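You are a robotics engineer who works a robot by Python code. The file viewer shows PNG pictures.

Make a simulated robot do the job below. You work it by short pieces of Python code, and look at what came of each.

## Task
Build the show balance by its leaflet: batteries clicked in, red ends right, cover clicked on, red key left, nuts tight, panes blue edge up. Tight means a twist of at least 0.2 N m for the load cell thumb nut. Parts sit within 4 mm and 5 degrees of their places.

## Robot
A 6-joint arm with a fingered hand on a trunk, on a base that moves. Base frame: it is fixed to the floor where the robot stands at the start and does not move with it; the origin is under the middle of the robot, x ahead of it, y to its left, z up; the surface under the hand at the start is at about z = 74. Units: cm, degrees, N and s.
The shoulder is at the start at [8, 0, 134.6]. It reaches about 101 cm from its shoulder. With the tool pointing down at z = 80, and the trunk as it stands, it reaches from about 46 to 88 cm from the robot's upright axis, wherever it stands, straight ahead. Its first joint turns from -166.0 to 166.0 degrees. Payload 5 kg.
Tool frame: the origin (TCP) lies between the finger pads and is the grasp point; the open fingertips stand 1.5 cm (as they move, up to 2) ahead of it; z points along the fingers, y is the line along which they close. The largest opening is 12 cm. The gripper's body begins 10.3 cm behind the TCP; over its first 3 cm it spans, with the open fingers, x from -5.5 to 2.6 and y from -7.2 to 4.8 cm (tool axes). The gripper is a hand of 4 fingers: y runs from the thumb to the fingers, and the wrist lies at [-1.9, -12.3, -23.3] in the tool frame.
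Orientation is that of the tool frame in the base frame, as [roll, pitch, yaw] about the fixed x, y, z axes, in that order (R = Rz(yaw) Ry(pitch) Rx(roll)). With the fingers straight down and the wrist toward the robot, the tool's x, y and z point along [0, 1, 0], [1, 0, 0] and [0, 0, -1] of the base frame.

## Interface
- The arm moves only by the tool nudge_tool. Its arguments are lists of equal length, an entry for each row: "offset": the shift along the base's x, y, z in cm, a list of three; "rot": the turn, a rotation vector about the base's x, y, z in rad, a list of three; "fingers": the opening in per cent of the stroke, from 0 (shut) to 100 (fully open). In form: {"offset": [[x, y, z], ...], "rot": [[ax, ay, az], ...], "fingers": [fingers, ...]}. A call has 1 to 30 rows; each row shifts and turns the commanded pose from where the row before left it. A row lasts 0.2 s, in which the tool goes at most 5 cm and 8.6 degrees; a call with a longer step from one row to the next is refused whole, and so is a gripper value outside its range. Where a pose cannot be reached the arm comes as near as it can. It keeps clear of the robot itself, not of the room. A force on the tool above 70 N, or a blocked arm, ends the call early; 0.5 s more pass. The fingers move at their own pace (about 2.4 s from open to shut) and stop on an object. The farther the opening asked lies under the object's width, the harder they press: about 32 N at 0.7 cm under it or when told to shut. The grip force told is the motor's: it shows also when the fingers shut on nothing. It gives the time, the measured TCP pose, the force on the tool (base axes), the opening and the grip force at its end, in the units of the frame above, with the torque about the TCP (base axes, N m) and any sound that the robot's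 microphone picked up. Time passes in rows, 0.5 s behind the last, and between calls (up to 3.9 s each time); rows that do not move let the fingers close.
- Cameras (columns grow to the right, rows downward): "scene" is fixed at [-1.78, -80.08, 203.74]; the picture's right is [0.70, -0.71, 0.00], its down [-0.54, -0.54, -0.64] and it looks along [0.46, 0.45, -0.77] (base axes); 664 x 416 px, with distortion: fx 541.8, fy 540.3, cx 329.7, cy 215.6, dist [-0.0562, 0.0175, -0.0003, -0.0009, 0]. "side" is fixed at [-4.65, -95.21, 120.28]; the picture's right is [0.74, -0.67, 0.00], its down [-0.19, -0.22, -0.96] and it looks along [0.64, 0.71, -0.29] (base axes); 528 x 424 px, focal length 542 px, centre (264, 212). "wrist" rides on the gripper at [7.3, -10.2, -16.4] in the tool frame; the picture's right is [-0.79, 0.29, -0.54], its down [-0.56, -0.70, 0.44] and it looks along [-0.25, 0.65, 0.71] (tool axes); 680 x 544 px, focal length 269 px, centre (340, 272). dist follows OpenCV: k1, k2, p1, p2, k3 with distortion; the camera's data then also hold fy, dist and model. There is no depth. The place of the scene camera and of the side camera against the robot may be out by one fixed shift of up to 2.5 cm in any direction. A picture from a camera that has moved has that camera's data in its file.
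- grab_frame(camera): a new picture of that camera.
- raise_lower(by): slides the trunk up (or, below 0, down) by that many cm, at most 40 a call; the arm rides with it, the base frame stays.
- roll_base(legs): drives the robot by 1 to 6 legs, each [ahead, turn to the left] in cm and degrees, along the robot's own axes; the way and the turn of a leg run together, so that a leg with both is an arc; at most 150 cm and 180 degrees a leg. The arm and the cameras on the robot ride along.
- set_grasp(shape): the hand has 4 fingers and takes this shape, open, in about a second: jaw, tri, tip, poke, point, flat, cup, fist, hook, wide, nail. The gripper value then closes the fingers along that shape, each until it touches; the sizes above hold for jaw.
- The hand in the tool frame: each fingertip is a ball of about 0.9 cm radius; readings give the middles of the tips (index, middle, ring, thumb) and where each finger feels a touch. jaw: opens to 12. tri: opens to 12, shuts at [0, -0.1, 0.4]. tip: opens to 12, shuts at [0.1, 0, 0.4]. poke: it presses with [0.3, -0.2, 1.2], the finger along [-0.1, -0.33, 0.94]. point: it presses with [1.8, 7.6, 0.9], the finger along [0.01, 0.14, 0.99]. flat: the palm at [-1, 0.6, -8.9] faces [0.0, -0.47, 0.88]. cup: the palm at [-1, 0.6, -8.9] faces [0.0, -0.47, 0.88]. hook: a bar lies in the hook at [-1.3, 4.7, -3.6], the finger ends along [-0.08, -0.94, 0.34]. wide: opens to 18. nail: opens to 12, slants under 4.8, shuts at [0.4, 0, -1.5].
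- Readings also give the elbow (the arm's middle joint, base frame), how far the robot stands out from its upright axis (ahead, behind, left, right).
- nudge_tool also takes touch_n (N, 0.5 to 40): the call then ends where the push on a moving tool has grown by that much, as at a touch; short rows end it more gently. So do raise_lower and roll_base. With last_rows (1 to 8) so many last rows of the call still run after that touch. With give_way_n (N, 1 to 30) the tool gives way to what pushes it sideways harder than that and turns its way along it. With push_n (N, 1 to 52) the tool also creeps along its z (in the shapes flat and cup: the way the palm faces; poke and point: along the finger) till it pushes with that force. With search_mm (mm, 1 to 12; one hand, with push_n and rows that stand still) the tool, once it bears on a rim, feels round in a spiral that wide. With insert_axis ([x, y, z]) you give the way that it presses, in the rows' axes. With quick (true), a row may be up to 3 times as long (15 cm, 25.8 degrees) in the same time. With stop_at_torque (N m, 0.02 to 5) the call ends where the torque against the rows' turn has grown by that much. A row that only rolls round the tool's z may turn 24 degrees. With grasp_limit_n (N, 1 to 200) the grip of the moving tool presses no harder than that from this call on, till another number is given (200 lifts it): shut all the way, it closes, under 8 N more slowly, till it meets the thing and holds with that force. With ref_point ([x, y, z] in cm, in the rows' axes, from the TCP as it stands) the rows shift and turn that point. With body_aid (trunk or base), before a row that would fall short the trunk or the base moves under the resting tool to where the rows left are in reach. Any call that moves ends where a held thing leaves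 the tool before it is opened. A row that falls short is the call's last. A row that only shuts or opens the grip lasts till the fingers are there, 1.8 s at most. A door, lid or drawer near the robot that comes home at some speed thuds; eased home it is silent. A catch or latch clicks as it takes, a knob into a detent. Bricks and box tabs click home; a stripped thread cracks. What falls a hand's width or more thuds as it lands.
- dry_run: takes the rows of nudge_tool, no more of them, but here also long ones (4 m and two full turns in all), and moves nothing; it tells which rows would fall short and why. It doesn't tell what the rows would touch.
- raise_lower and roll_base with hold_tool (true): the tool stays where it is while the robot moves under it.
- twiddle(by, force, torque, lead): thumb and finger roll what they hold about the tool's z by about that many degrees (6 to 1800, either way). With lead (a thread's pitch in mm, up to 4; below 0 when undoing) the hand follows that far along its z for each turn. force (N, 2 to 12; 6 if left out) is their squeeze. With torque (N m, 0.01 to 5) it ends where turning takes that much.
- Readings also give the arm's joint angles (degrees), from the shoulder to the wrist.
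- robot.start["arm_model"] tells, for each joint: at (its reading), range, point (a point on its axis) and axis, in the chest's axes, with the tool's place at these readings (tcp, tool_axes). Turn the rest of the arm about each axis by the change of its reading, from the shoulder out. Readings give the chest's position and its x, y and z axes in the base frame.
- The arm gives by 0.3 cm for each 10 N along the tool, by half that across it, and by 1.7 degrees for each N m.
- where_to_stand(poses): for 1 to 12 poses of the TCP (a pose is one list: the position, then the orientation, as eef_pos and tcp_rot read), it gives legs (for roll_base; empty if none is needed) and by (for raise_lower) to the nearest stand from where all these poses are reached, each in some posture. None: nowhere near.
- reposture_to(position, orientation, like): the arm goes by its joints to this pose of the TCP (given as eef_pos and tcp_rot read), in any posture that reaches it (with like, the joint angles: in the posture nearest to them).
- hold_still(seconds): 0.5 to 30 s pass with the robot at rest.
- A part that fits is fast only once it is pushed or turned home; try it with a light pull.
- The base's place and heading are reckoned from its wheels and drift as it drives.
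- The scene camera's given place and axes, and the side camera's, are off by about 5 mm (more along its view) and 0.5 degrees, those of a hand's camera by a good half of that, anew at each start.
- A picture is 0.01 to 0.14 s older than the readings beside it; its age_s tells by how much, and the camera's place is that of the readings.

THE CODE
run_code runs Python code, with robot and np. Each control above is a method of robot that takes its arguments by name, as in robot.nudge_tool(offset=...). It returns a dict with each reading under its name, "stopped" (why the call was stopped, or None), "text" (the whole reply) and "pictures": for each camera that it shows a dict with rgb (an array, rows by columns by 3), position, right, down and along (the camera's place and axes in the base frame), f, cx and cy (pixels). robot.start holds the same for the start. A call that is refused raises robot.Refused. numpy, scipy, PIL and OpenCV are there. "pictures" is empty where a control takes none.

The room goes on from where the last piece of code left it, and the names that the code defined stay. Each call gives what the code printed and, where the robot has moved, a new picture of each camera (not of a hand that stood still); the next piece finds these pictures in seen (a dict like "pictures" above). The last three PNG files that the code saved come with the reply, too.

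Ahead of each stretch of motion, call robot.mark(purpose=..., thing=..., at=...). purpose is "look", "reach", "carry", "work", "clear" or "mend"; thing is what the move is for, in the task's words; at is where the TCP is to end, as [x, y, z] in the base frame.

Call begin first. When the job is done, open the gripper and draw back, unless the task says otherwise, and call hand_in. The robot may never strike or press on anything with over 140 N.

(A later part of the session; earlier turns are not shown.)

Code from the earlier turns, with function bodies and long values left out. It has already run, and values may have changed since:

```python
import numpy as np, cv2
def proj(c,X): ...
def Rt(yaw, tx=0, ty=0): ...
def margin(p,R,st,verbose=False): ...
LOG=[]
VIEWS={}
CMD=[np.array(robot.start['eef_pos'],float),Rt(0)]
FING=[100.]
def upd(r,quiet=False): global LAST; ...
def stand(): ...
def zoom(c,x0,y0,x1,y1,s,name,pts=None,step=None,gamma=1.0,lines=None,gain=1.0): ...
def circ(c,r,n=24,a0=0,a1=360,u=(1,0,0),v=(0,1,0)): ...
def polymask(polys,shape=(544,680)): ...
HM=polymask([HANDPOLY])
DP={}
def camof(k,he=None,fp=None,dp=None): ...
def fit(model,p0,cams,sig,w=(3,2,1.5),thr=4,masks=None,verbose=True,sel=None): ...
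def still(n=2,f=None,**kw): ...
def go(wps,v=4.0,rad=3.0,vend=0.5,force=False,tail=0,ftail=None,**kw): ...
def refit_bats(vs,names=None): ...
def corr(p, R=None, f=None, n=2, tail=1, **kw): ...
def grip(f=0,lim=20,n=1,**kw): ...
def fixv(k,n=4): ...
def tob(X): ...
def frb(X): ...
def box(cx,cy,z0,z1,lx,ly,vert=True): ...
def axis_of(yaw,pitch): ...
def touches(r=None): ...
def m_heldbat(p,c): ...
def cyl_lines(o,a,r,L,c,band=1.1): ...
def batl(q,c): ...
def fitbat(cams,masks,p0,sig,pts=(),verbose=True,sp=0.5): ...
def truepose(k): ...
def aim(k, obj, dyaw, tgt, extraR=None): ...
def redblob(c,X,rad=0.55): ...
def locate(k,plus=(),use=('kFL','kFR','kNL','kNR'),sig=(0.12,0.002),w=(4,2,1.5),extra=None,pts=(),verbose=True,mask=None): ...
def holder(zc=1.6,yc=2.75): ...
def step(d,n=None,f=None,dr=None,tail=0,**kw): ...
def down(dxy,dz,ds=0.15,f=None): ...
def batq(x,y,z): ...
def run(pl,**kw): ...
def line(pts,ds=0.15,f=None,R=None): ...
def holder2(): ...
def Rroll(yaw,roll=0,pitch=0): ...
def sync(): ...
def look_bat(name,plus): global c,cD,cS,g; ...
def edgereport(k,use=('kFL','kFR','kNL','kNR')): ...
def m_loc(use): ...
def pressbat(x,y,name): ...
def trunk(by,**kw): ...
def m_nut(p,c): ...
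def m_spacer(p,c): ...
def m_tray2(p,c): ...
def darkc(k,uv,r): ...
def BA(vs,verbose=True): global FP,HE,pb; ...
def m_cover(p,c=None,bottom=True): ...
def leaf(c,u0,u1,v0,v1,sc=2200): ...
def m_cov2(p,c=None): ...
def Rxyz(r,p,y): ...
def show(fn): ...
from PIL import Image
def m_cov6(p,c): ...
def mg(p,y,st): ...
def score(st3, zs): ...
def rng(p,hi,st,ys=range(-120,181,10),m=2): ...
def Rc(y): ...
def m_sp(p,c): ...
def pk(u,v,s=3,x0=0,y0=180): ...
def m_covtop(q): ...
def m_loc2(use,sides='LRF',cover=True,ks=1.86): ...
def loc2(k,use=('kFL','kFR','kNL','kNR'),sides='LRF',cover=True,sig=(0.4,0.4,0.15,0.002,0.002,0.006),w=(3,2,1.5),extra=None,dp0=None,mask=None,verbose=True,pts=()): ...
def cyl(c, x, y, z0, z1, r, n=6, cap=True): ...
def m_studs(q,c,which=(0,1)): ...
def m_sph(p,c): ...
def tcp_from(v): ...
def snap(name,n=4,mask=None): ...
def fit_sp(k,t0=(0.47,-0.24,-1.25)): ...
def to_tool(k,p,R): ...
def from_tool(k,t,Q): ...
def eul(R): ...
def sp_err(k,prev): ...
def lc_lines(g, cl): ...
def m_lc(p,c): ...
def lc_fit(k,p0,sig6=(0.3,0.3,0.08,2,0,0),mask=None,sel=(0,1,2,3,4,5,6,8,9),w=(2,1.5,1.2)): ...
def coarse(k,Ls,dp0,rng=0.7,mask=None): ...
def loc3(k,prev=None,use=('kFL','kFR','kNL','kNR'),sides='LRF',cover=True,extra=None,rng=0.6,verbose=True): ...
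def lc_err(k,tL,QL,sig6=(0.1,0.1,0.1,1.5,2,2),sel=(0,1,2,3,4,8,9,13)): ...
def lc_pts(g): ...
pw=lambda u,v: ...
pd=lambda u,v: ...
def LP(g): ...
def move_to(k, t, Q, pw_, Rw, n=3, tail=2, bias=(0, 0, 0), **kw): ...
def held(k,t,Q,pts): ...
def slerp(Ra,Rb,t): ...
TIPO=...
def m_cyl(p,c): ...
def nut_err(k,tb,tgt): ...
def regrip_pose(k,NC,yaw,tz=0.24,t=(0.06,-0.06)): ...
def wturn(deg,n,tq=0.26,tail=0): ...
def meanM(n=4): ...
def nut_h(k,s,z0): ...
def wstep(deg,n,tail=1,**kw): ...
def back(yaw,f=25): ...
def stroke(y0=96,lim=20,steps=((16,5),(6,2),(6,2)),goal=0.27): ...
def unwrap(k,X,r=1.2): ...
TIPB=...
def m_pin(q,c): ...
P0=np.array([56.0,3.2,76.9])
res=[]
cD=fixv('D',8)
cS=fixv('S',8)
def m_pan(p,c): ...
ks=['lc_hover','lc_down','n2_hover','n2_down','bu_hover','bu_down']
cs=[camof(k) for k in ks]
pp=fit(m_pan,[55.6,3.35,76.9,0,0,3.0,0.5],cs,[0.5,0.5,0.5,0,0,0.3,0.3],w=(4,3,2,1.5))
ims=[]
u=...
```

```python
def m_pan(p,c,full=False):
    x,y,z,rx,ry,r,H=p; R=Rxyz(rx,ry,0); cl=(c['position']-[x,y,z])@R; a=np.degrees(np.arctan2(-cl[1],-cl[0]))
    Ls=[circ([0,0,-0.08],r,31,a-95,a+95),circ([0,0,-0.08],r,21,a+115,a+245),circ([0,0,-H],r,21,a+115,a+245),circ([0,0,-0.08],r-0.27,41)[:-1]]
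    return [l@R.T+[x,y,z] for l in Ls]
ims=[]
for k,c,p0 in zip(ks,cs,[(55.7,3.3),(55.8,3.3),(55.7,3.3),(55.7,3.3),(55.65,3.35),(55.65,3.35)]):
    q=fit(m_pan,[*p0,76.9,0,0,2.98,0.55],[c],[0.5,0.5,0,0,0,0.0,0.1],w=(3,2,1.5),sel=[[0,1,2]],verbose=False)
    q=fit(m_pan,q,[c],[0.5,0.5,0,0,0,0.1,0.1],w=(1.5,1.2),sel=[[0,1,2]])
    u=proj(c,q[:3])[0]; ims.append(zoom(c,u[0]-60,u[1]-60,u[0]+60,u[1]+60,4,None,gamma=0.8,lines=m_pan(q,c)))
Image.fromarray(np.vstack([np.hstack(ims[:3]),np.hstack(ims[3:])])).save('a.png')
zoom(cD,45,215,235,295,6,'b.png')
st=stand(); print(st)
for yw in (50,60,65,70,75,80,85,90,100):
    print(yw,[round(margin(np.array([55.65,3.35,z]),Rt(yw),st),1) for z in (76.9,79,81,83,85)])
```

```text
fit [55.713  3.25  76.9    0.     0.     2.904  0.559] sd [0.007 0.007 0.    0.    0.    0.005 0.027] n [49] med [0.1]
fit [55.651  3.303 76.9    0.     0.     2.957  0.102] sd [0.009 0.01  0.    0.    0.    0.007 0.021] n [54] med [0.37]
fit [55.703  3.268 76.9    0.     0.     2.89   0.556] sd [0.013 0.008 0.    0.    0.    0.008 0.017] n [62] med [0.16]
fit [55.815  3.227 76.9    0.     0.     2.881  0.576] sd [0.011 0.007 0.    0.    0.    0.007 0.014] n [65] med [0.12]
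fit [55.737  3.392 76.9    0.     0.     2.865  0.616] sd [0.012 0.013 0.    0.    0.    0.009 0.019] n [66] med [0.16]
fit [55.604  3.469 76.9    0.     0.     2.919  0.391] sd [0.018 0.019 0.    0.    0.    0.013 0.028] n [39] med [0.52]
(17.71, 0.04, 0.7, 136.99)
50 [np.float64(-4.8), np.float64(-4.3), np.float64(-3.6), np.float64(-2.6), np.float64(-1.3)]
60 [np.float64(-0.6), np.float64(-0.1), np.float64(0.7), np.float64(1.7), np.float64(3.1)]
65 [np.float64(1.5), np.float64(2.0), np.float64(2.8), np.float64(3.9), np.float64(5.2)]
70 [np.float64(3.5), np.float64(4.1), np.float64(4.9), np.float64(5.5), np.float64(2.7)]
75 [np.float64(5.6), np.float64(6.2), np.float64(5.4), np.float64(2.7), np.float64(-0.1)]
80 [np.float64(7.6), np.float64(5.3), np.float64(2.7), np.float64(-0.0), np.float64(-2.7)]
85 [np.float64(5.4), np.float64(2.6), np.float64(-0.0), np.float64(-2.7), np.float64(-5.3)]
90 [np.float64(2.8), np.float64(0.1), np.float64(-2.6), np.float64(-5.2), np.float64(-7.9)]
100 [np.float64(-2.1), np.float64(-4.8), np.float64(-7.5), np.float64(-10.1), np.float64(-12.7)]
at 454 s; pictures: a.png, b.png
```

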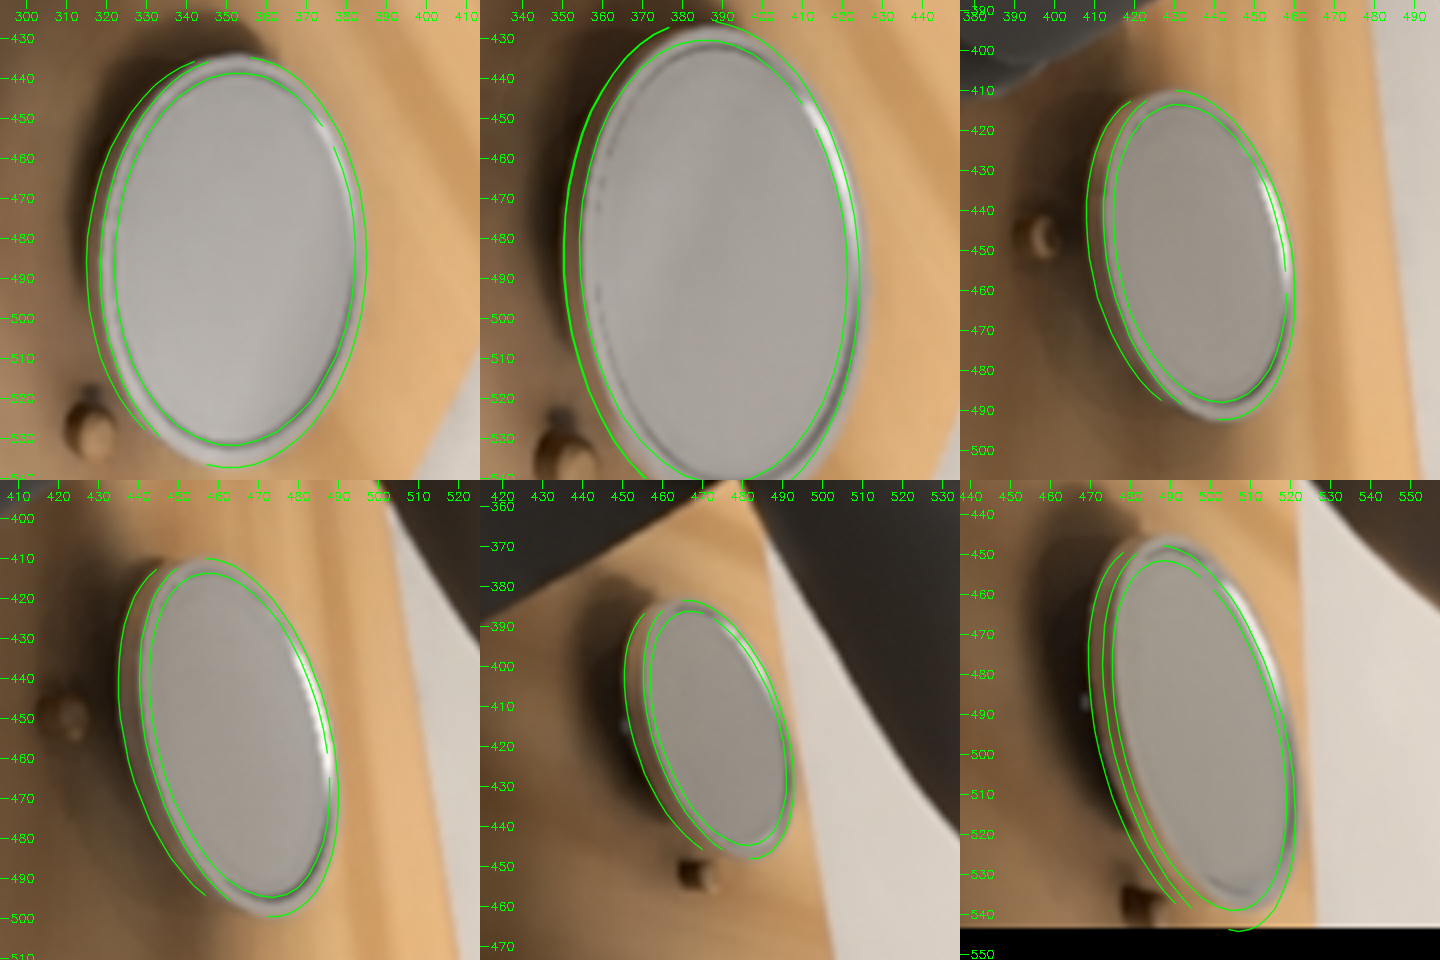

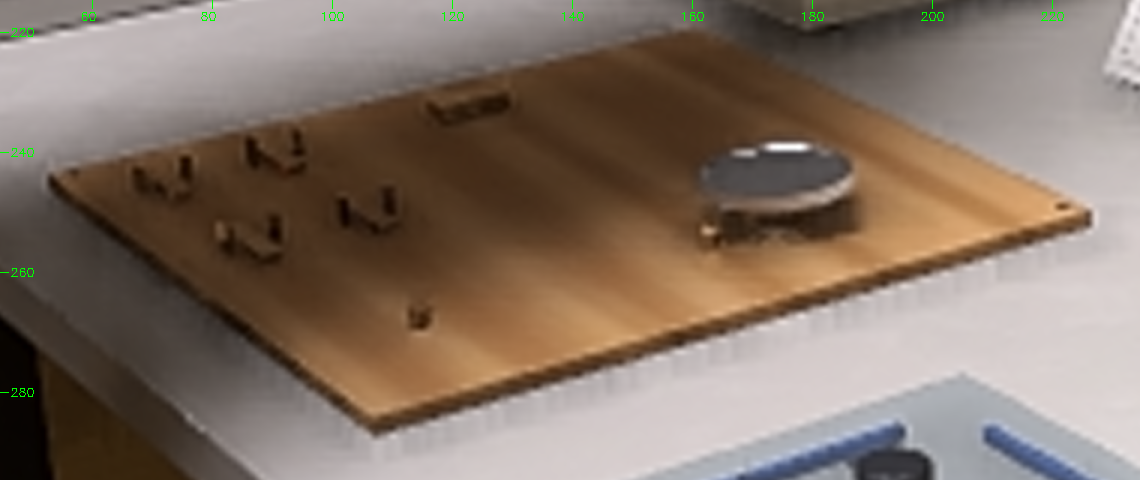

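```python
robot.mark(purpose='clear',thing='bush',at=[87.3,31.4,86.5])
p0=CMD[0].copy()
pl=[(p0,CMD[1],14),(p0,CMD[1],24),(p0+[0,0,0.3],CMD[1],26),(p0+[0,0,1.2],CMD[1],28),(p0+[0,0,2.6],CMD[1],30),(p0+[0,0,4.4],CMD[1],34)]
r=run(pl)
snap('bu_done',mask=TIPB); loc3('bu_done','bu_in3',use=('kFL','kNL','kNR'),rng=0.4)
c=camof('bu_done'); X=frb([0.02,-0.03,3.13]); u=proj(c,X)[0]
zoom(c,u[0]-45,u[1]-40,u[0]+45,u[1]+40,10,'a.png',lines=m_cyl(np.r_[X,0,0,0.87,1.2,0.45],c),gamma=0.8)
```

```text
t 457.3 pos [87.46, 31.33, 85.96] yaw 1.9 z [ 0.037  0.003 -0.999] F [0.0, -0.1, 0.6] M [0.01, -0.02, -0.01] w 3.65 g 0.0 stop None
   >> joints allow a turn about the tool's z of: [70.0, -100.0]
   cmd [87.4  31.42 85.78] err [ 0.06 -0.09  0.18]
loc bu_done [ 0.391 -0.141 -0.04 ] [-0.25 -0.15 -0.12] sd [0.01  0.012 0.014] n 170 med 0.16
at 457 s; pictures: scene, wrist, side, a.png
```

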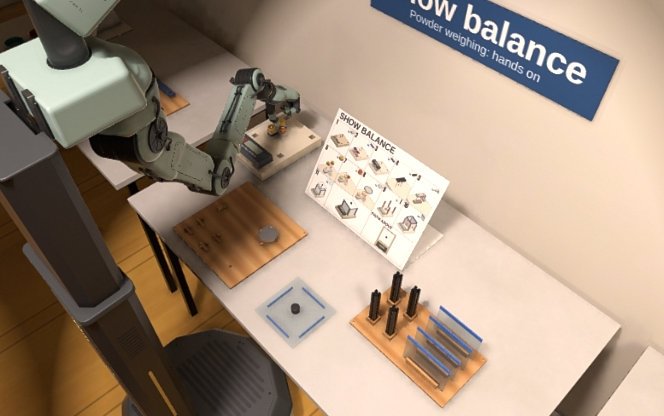

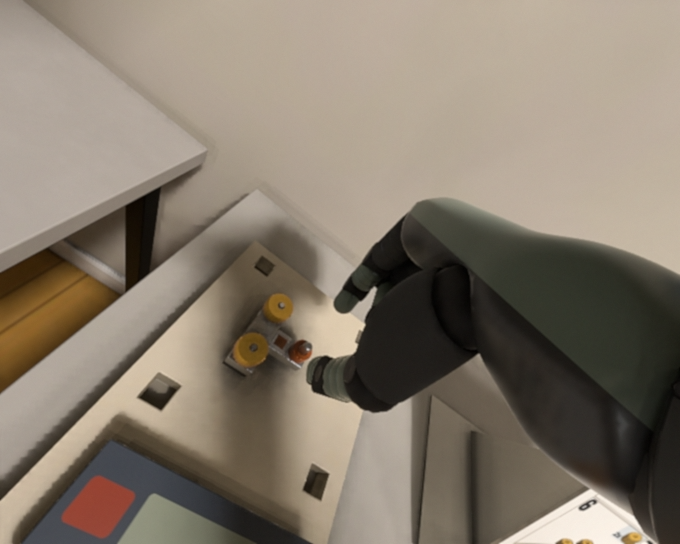

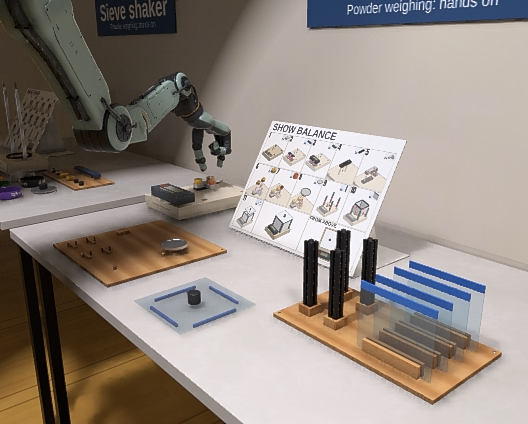

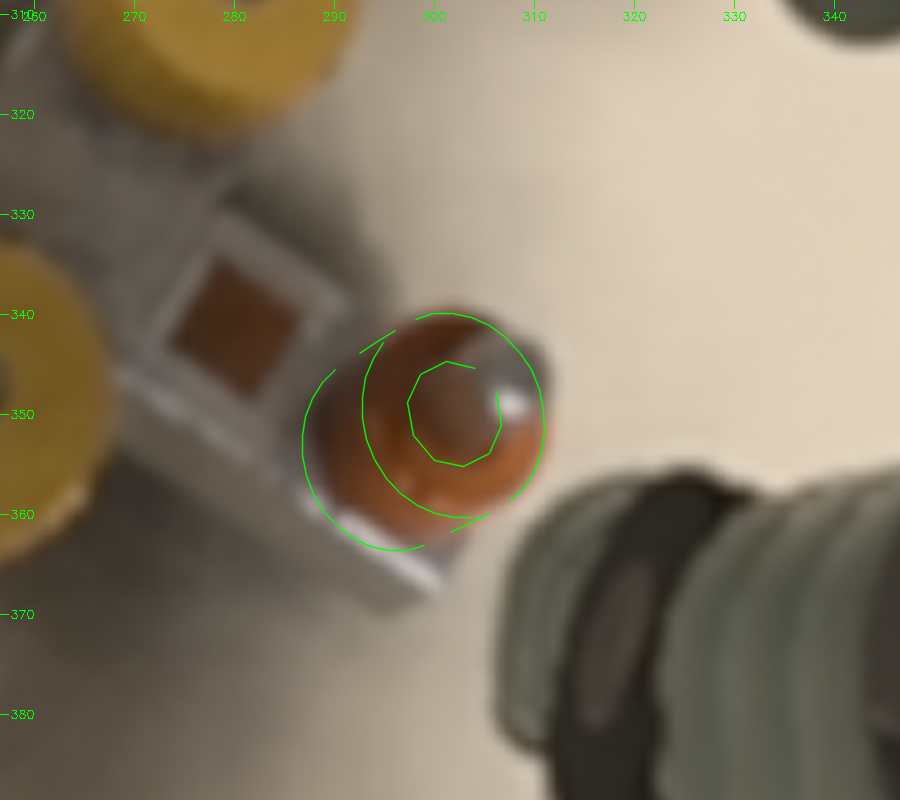

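```python
robot.mark(purpose='reach',thing='pan',at=[55.7,3.35,77.0])
r=go([(np.array([76,24,87.0]),Rt(24),60),(np.array([58.5,6,83.0]),Rt(68),95),(np.array([55.72,3.35,81.0]),Rt(72),100)],v=4.5,rad=5,tail=1)
r=upd(robot.set_grasp(shape='tri')); FING[0]=100
print(r['fingertips'])
snap('pan_hover',mask=TIPO); c=camof('pan_hover')
zoom(c,200,230,440,470,4,'a.png',lines=m_pan([55.72,3.35,76.9,0,0,2.9,0.56],c),gamma=0.8)
```

```text
rows 15 min margin 5.9 at 13; every row is in reach
t 460.8 pos [55.58, 3.19, 81.17] yaw 71.9 z [-0.002  0.001 -1.   ] F [-0.1, -1.2, -0.2] M [-0.04, -0.01, 0.01] w 9.19 g 0.0 stop None
   >> joints allow a turn about the tool's z of: [10.0, -10.0]
   cmd [55.72  3.35 81.  ] err [-0.14 -0.16  0.17]
t 461.7 pos [55.59, 3.19, 81.17] yaw 71.9 z [-0.002  0.001 -1.   ] F [0.3, 0.5, -0.2] M [-0.01, 0.0, 0.0] w 11.5 g 0.1 stop None
[[1.09, 6.78, 0.37], [-1.24, 6.23, 0.44], [-3.27, -0.78, -6.64], [0.08, -6.96, 0.18]]
at 462 s; pictures: scene, wrist, side, a.png
```

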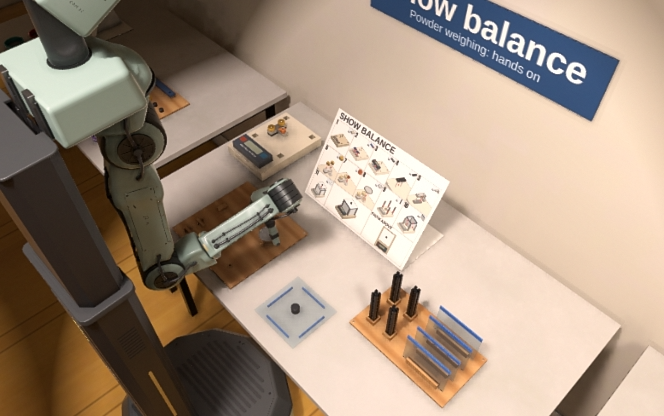

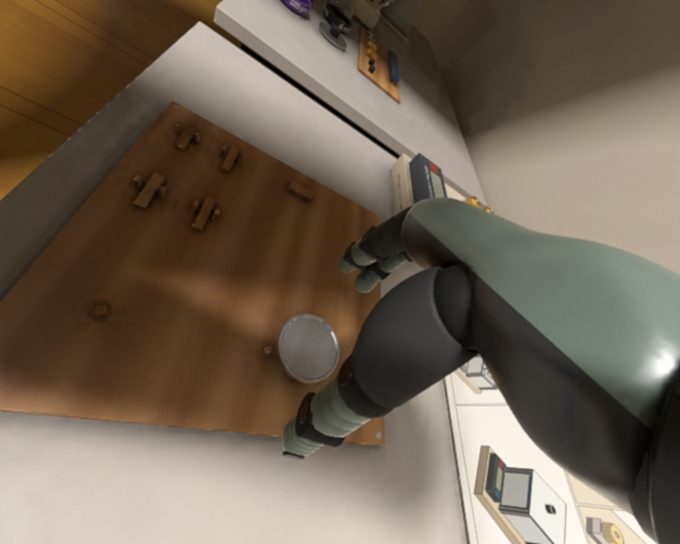

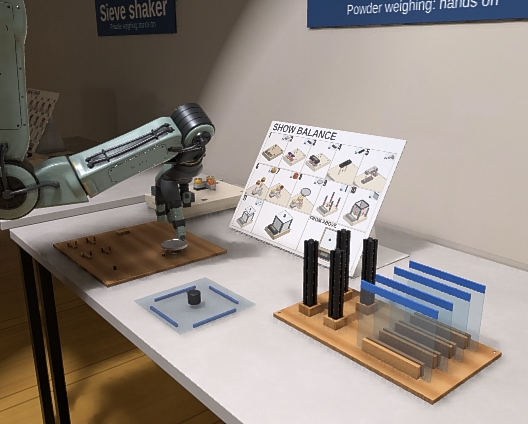

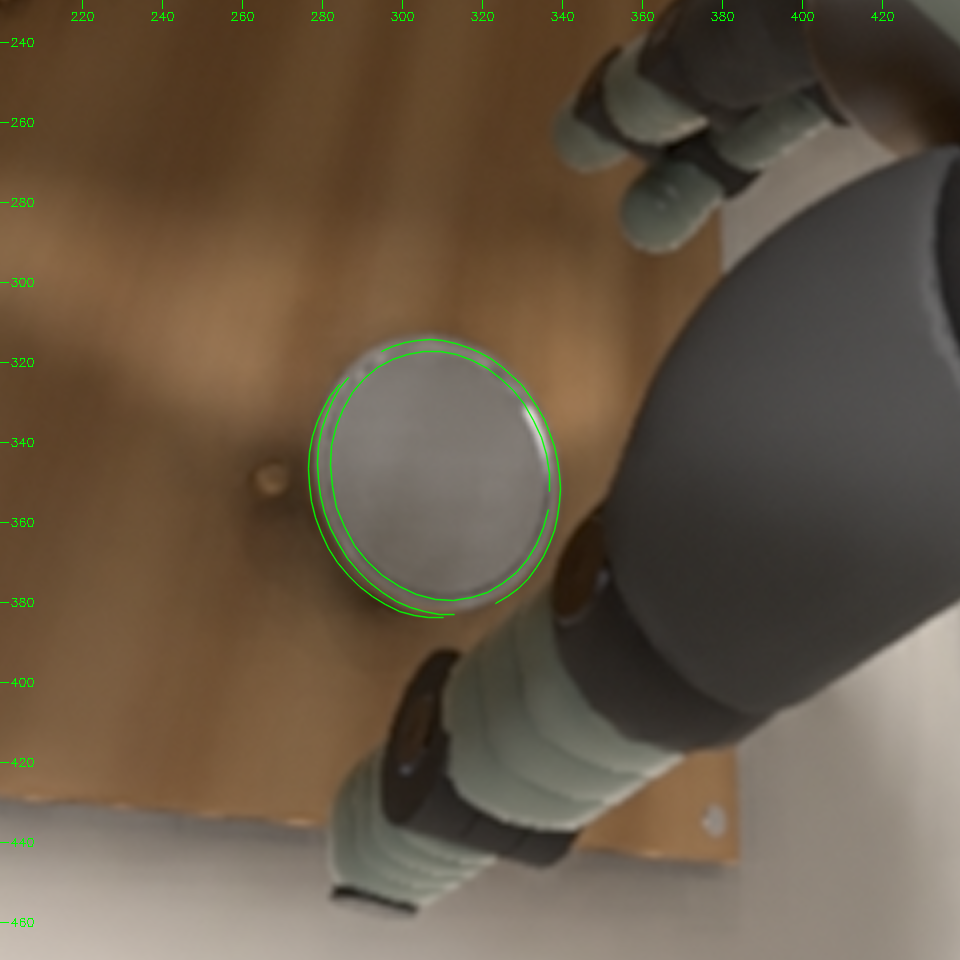

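```python
q=fit(m_pan,[55.7,3.45,76.9,0,0,2.9,0.56],[c],[0.5,0.5,0,0,0,0.1,0.0],w=(2.5,1.5,1.2),sel=[[0,1,2]])
pp=fit(m_pan,q,[c,camof('bu_hover'),camof('n2_hover'),camof('lc_hover')],[0.5,0.5,0.4,0,0,0.1,0.1],w=(2.5,1.5,1.2),sel=[[0,1,2]]*4)
zoom(c,260,300,360,400,9,'a.png',lines=m_pan(q,c),gamma=0.8)
print(truepose('pan_hover')[0])
# thumb/finger tips at earlier tri grips
for L in LOG:
    ft=L.get('fingertips')
    if ft and abs(ft[1][2]-0.4)<0.4 and ft[2][2]<-5 and L['grasp_force']>3: print(round(L['t'],0) if 't' in L else '',ft,L.get('gripper_width')); break
```

```text
fit [55.66   3.419 76.9    0.     0.     2.898  0.56 ] sd [0.009 0.008 0.    0.    0.    0.006 0.   ] n [58] med [0.18]
fit [55.725  3.341 76.842  0.     0.     2.834  0.581] sd [0.007 0.006 0.008 0.    0.    0.004 0.013] n [46, 59, 67, 56] med [0.48, 0.32, 0.18, 0.42]
[55.50149338  3.39373087 81.16003887]
 [[1.13, 3.45, 0.42], [-1.21, 3.41, 0.4], [-3.22, -0.82, -6.97], [0.02, -3.61, 0.25]] None
at 462 s; pictures: a.png
```

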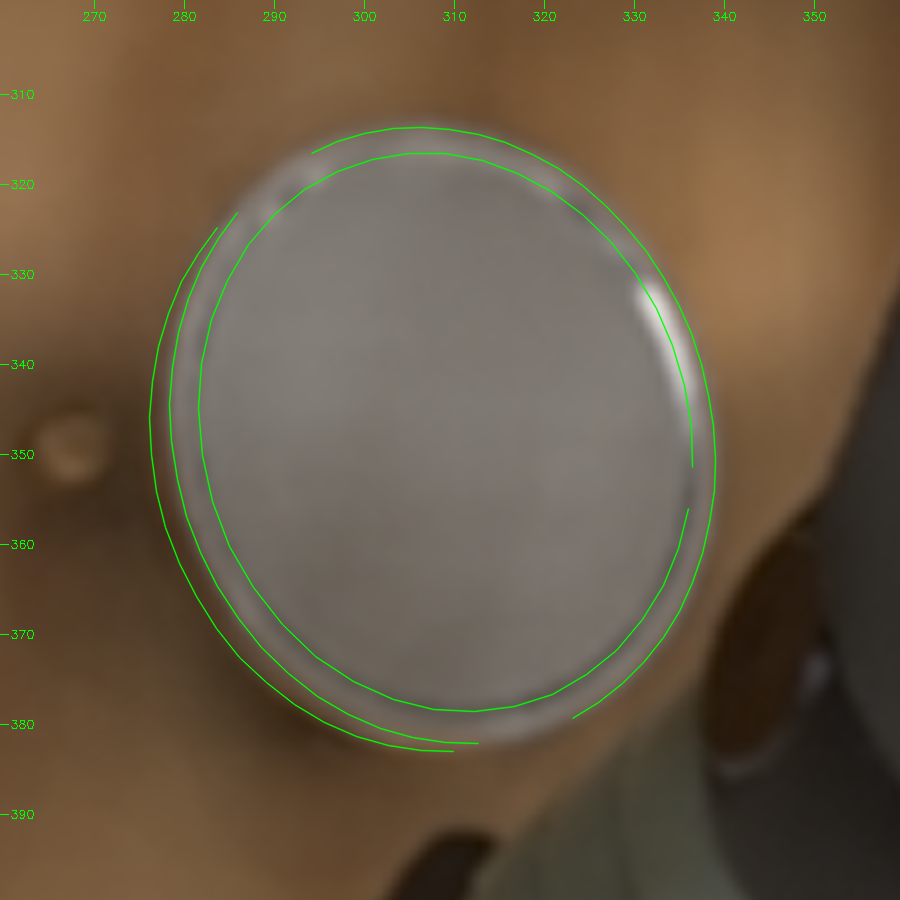

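```python
pT=truepose('pan_hover')[0]; d=np.array([55.66,3.42,76.85])-pT; print(d)
p0=CMD[0].copy(); Rn=CMD[1]
pl=[(p0+[d[0]*0.6,d[1]*0.6,d[2]*0.15],Rn,88),(p0+[d[0],d[1],d[2]*0.45],Rn,76),(p0+[d[0],d[1],d[2]*0.72],Rn,68),(p0+[d[0],d[1],d[2]*0.9],Rn,64),(p0+d,Rn,62),(p0+d,Rn,62)]
r=run(pl,touch_n=4)
print(r['fingertips'])
snap('pan_low',mask=TIPO); c=camof('pan_low')
q=fit(m_pan,q,[c],[0.5,0.5,0,0,0,0.0,0.0],w=(2.5,1.5,1.2),sel=[[0,1,2]])
print(truepose('pan_low')[0], to_tool('pan_low',q[:3],np.eye(3))[0])
zoom(c,250,250,410,410,6,'a.png',lines=m_pan(q,c),gamma=0.8)
```

```text
[ 0.15850662  0.02626913 -4.31003887]
t 464.2 pos [55.79, 3.46, 76.88] yaw 71.9 z [-0.002  0.001 -1.   ] F [0.4, -0.6, 0.1] M [0.01, -0.02, 0.02] w 7.38 g 0.0 stop None
   >> joints allow a turn about the tool's z of: [10.0, -20.0]
   cmd [55.88  3.38 76.69] err [-0.09  0.08  0.19]
[[1.11, 4.57, 0.52], [-1.14, 4.48, 0.44], [-3.27, -0.78, -6.64], [0.1, -4.71, 0.4]]
fit [55.812  3.291 76.9    0.     0.     2.898  0.56 ] sd [0.008 0.008 0.    0.    0.    0.    0.   ] n [47] med [0.22]
[55.8863958   3.37590028 76.89506285] [ 0.04449791 -0.10437034 -0.0048447 ]
at 464 s; pictures: scene, wrist, side, a.png
```

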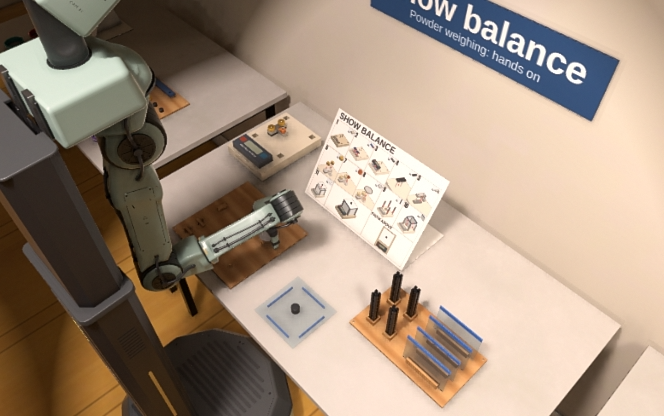

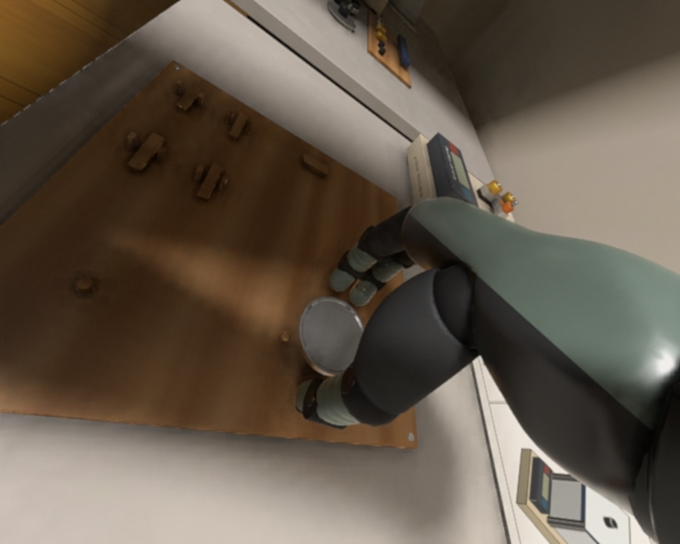

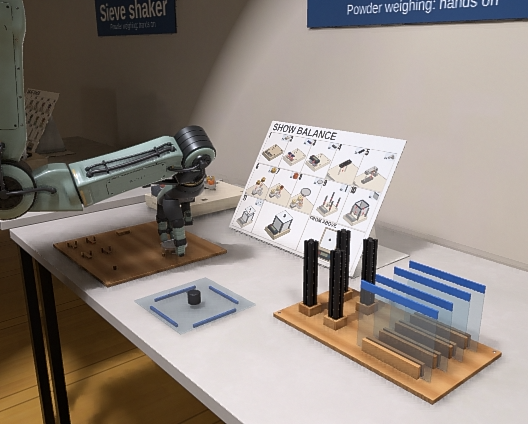

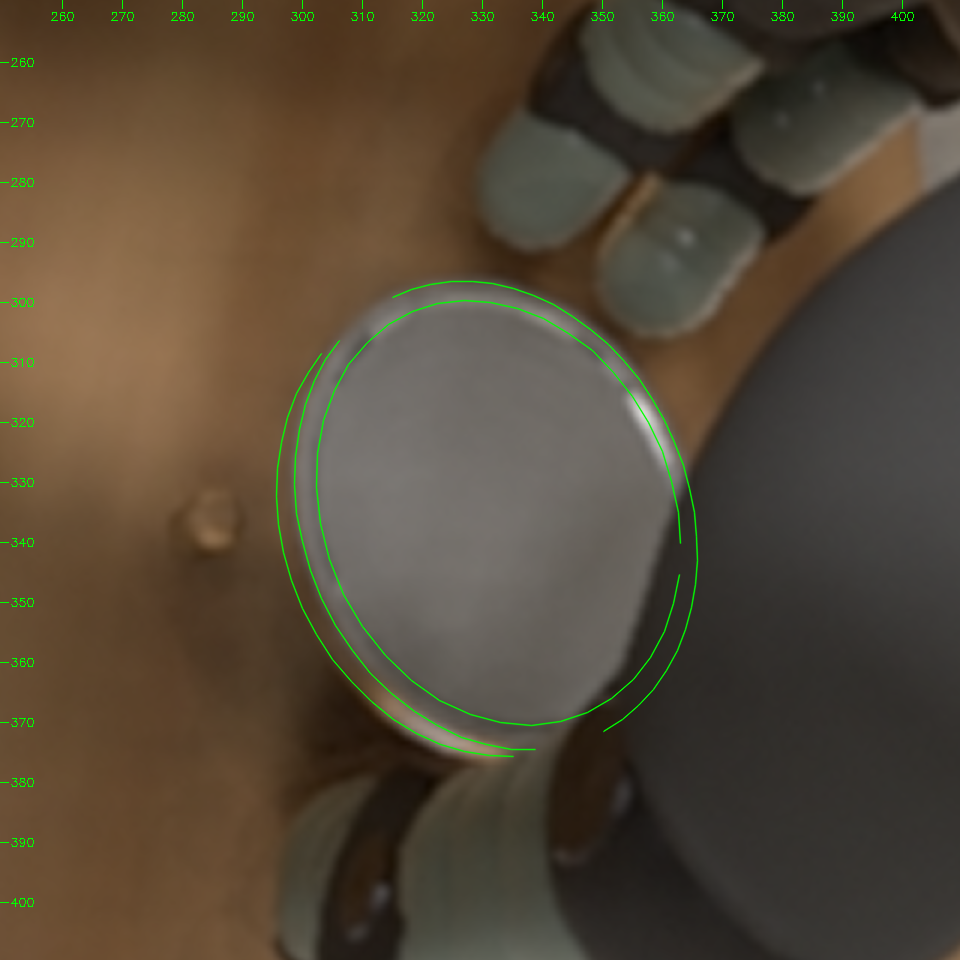

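```python
r=grip(0,8,1)
r=still(1)
print(r['fingertips'])
snap('pan_grip',mask=TIPO); c=camof('pan_grip')
zoom(c,250,250,410,410,6,'a.png',lines=m_pan(q,c),gamma=0.8)
```

```text
t 465.9 pos [55.78, 3.47, 76.88] yaw 71.9 z [-0.002  0.001 -1.   ] F [-0.3, 0.3, 1.1] M [0.0, 0.03, -0.01] w 4.95 g 7.7 stop None
   >> mean force: [0.02, 0.09, 0.19]
   >> touch: [[1.05, 2.72, 0.46], [-0.78, 2.71, 0.55], -, [-0.15, -2.91, 0.35]]
   >> joints allow a turn about the tool's z of: [10.0, -20.0]
[[1.04, 3.46, 0.48], [-1.07, 3.4, 0.55], [-3.27, -0.75, -7.16], [0.04, -3.63, 0.47]]
t 466.6 pos [55.78, 3.47, 76.89] yaw 71.9 z [-0.002  0.001 -1.   ] F [-0.2, 0.1, 0.2] M [-0.01, -0.01, 0.01] w 4.9 g 8.3 stop None
   >> mean force: [0.37, 0.43, 0.37]
   >> touch: [[0.97, 2.71, 0.42], [-0.77, 2.7, 0.53], -, [-0.12, -2.9, 0.41]]
   >> joints allow a turn about the tool's z of: [10.0, -20.0]
[[1.04, 3.46, 0.48], [-1.03, 3.28, 0.5], [-3.25, -0.65, -7.61], [0.04, -3.63, 0.47]]
at 467 s; pictures: scene, wrist, side, a.png
```

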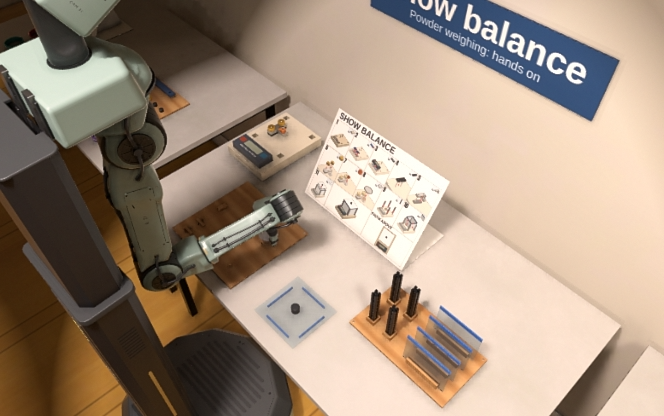

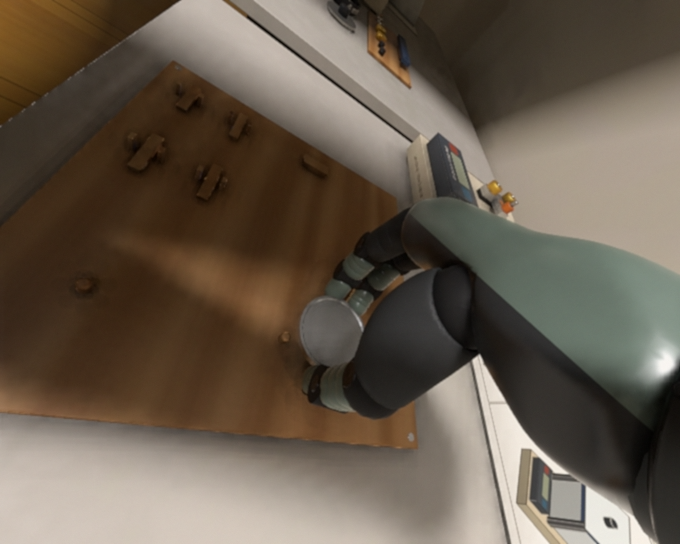

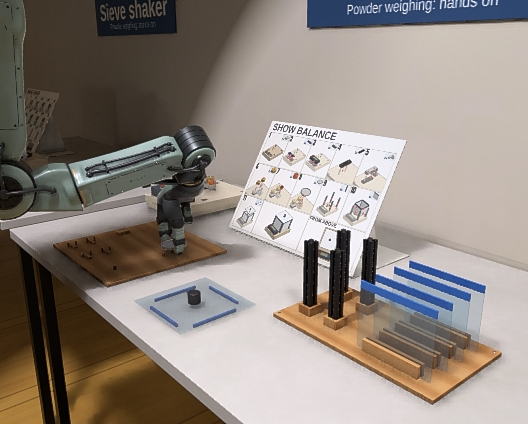

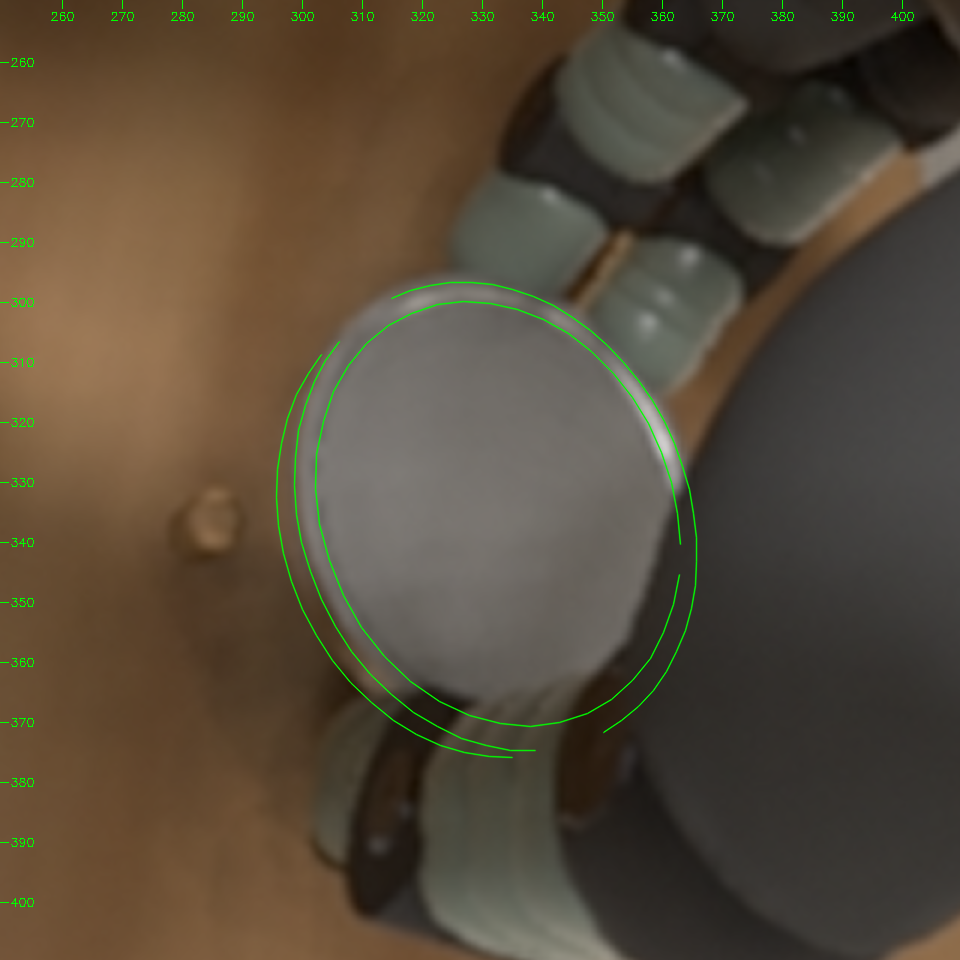

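```python
robot.mark(purpose='carry',thing='pan onto the load cell pin',at=[87.1,31.6,83.3])
p0=CMD[0].copy()
r=run([(p0+[0,0,z],CMD[1],0) for z in (0.3,0.8,1.6,2.6,3.6,4.2)])
print(r['fingertips'])
PANM=polymask([[(352,350),(365,325),(385,297),(420,270),(680,200),(680,544),(300,544),(296,380),(312,362),(340,358)]])
snap('pan_lift',mask=PANM); c=camof('pan_lift')
pT,RT_=truepose('pan_lift')
q=fit(m_pan,np.r_[pT+RT_@[0.04,-0.05,0],0,0,2.9,0.56],[c],[0.3,0.3,0.05,2,2,0.0,0.0],w=(2.5,1.5,1.2),sel=[[0,1,2]],masks=[PANM])
print(to_tool('pan_lift',q[:3],np.eye(3))[0])
zoom(c,280,280,380,390,9,'a.png',lines=m_pan(q,c),gamma=0.8)
cD=fixv('D',8); u=proj(cD,q[:3])[0]
zoom(cD,u[0]-25,u[1]-20,u[0]+25,u[1]+30,16,'b.png',gamma=0.7)
```

```text
t 468.3 pos [55.68, 3.41, 80.96] yaw 71.7 z [-0.002 -0.001 -1.   ] F [-0.2, -0.1, -0.5] M [0.03, -0.01, 0.0] w 4.84 g 8.0 stop None
   >> touch: [[1.0, 2.7, 0.56], [-0.76, 2.66, 0.48], -, [-0.15, -2.89, 0.38]]
   >> joints allow a turn about the tool's z of: [10.0, -10.0]
   cmd [55.88  3.38 80.89] err [-0.2   0.03  0.07]
[[1.1, 3.28, 0.47], [-1.03, 3.28, 0.5], [-3.36, -0.47, -7.68], [0.04, -3.63, 0.47]]
fit [55.804  3.178 80.999 -3.199 -0.623  2.9    0.56 ] sd [0.027 0.029 0.055 0.552 0.547 0.    0.   ] n [38] med [0.16]
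[ 0.01711308 -0.05990341  0.02120078]
at 468 s; pictures: scene, wrist, side, a.png, b.png
```

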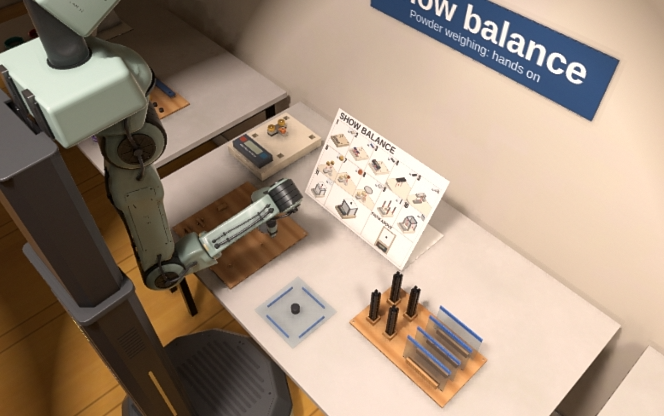

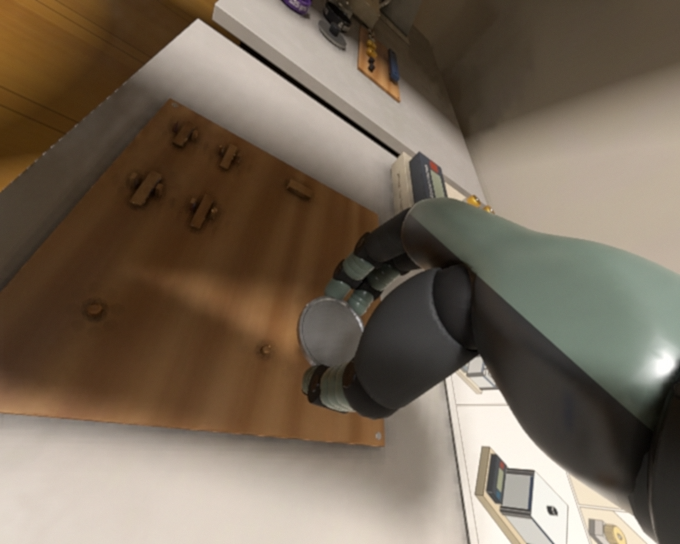

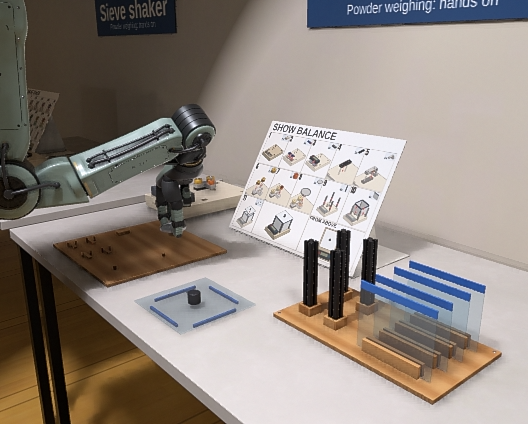

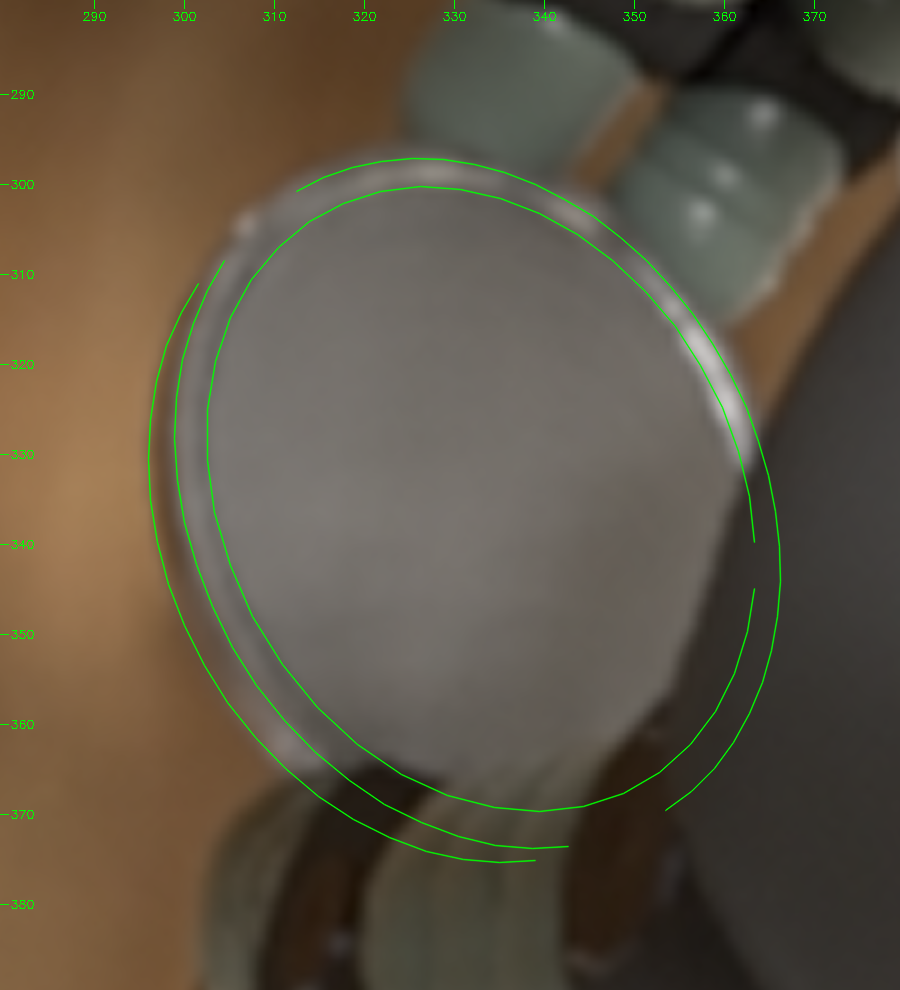

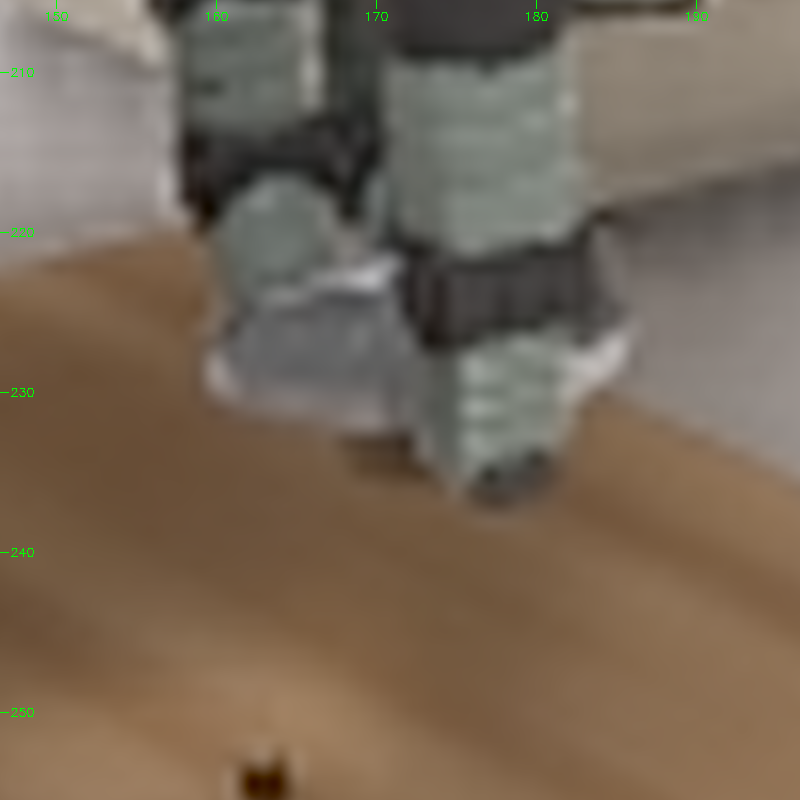

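```python
r=go([(np.array([59.5,7,84.0]),Rt(66),0),(np.array([76,24,87.0]),Rt(24),0),(np.array([87.15,31.57,85.5]),Rt(0),0)],v=4.0,rad=5,tail=2)
print(r['fingertips'])
PANM2=polymask([[(352,350),(365,325),(385,297),(400,240),(420,190),(680,200),(680,544),(560,544),(470,420),(385,425),(300,402),(298,380),(312,362),(340,358)]])
PANB=np.maximum(PANM2,polymask([[(292,330),(298,300),(320,290),(322,270),(345,240),(400,200),(420,260),(360,380),(305,368)]]))
snap('pan_over',mask=PANB); loc3('pan_over','bu_done',use=('kFL','kNL','kNR'),rng=0.5)
c=camof('pan_over'); pT,RT_=truepose('pan_over')
q=fit(m_pan,np.r_[pT+RT_@[0.04,-0.05,0],0,0,2.9,0.56],[c],[0.3,0.3,0.05,2,2,0.0,0.0],w=(2.5,1.5,1.2),sel=[[0,1,2]],masks=[PANM2])
print(to_tool('pan_over',q[:3],np.eye(3))[0],tob(q[:3]))
zoom(c,280,280,380,390,9,'a.png',lines=m_pan(q,c),gamma=0.8)
cD=fixv('D',8); u=proj(cD,q[:3])[0]
zoom(cD,u[0]-25,u[1]-20,u[0]+25,u[1]+30,16,'b.png',gamma=0.7)
```

```text
rows 17 min margin 6.7 at 0; every row is in reach
t 471.7 pos [87.16, 31.63, 85.7] yaw -0.2 z [-0.005  0.002 -1.   ] F [0.7, -0.3, -0.6] M [-0.01, -0.01, 0.0] w 4.84 g 8.0 stop None
   >> mean force: [-0.03, 0.31, -0.86]
   >> touch: [[0.97, 2.54, 0.5], [-0.85, 2.6, 0.46], -, [-0.06, -2.99, 0.46]]
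   >> joints allow a turn about the tool's z of: [60.0, -100.0]
   cmd [87.15 31.57 85.5 ] err [0.01 0.06 0.2 ]
[[1.2, 3.36, 0.48], [-1.03, 3.28, 0.5], [-3.36, -0.47, -7.68], [0.15, -3.67, 0.41]]
loc pan_over [ 0.386 -0.266 -0.136] [-0.31 -0.03 -0.26] sd [0.013 0.013 0.015] n 169 med 0.15
fit [87.367 31.491 85.618 -0.876  2.225  2.9    0.56 ] sd [0.032 0.019 0.05  0.753 0.577 0.    0.   ] n [37] med [0.24]
[ 0.09087387 -0.08323103 -0.01199166] [-0.12676266  0.06817205  7.62289705]
at 472 s; pictures: scene, wrist, side, a.png, b.png
```

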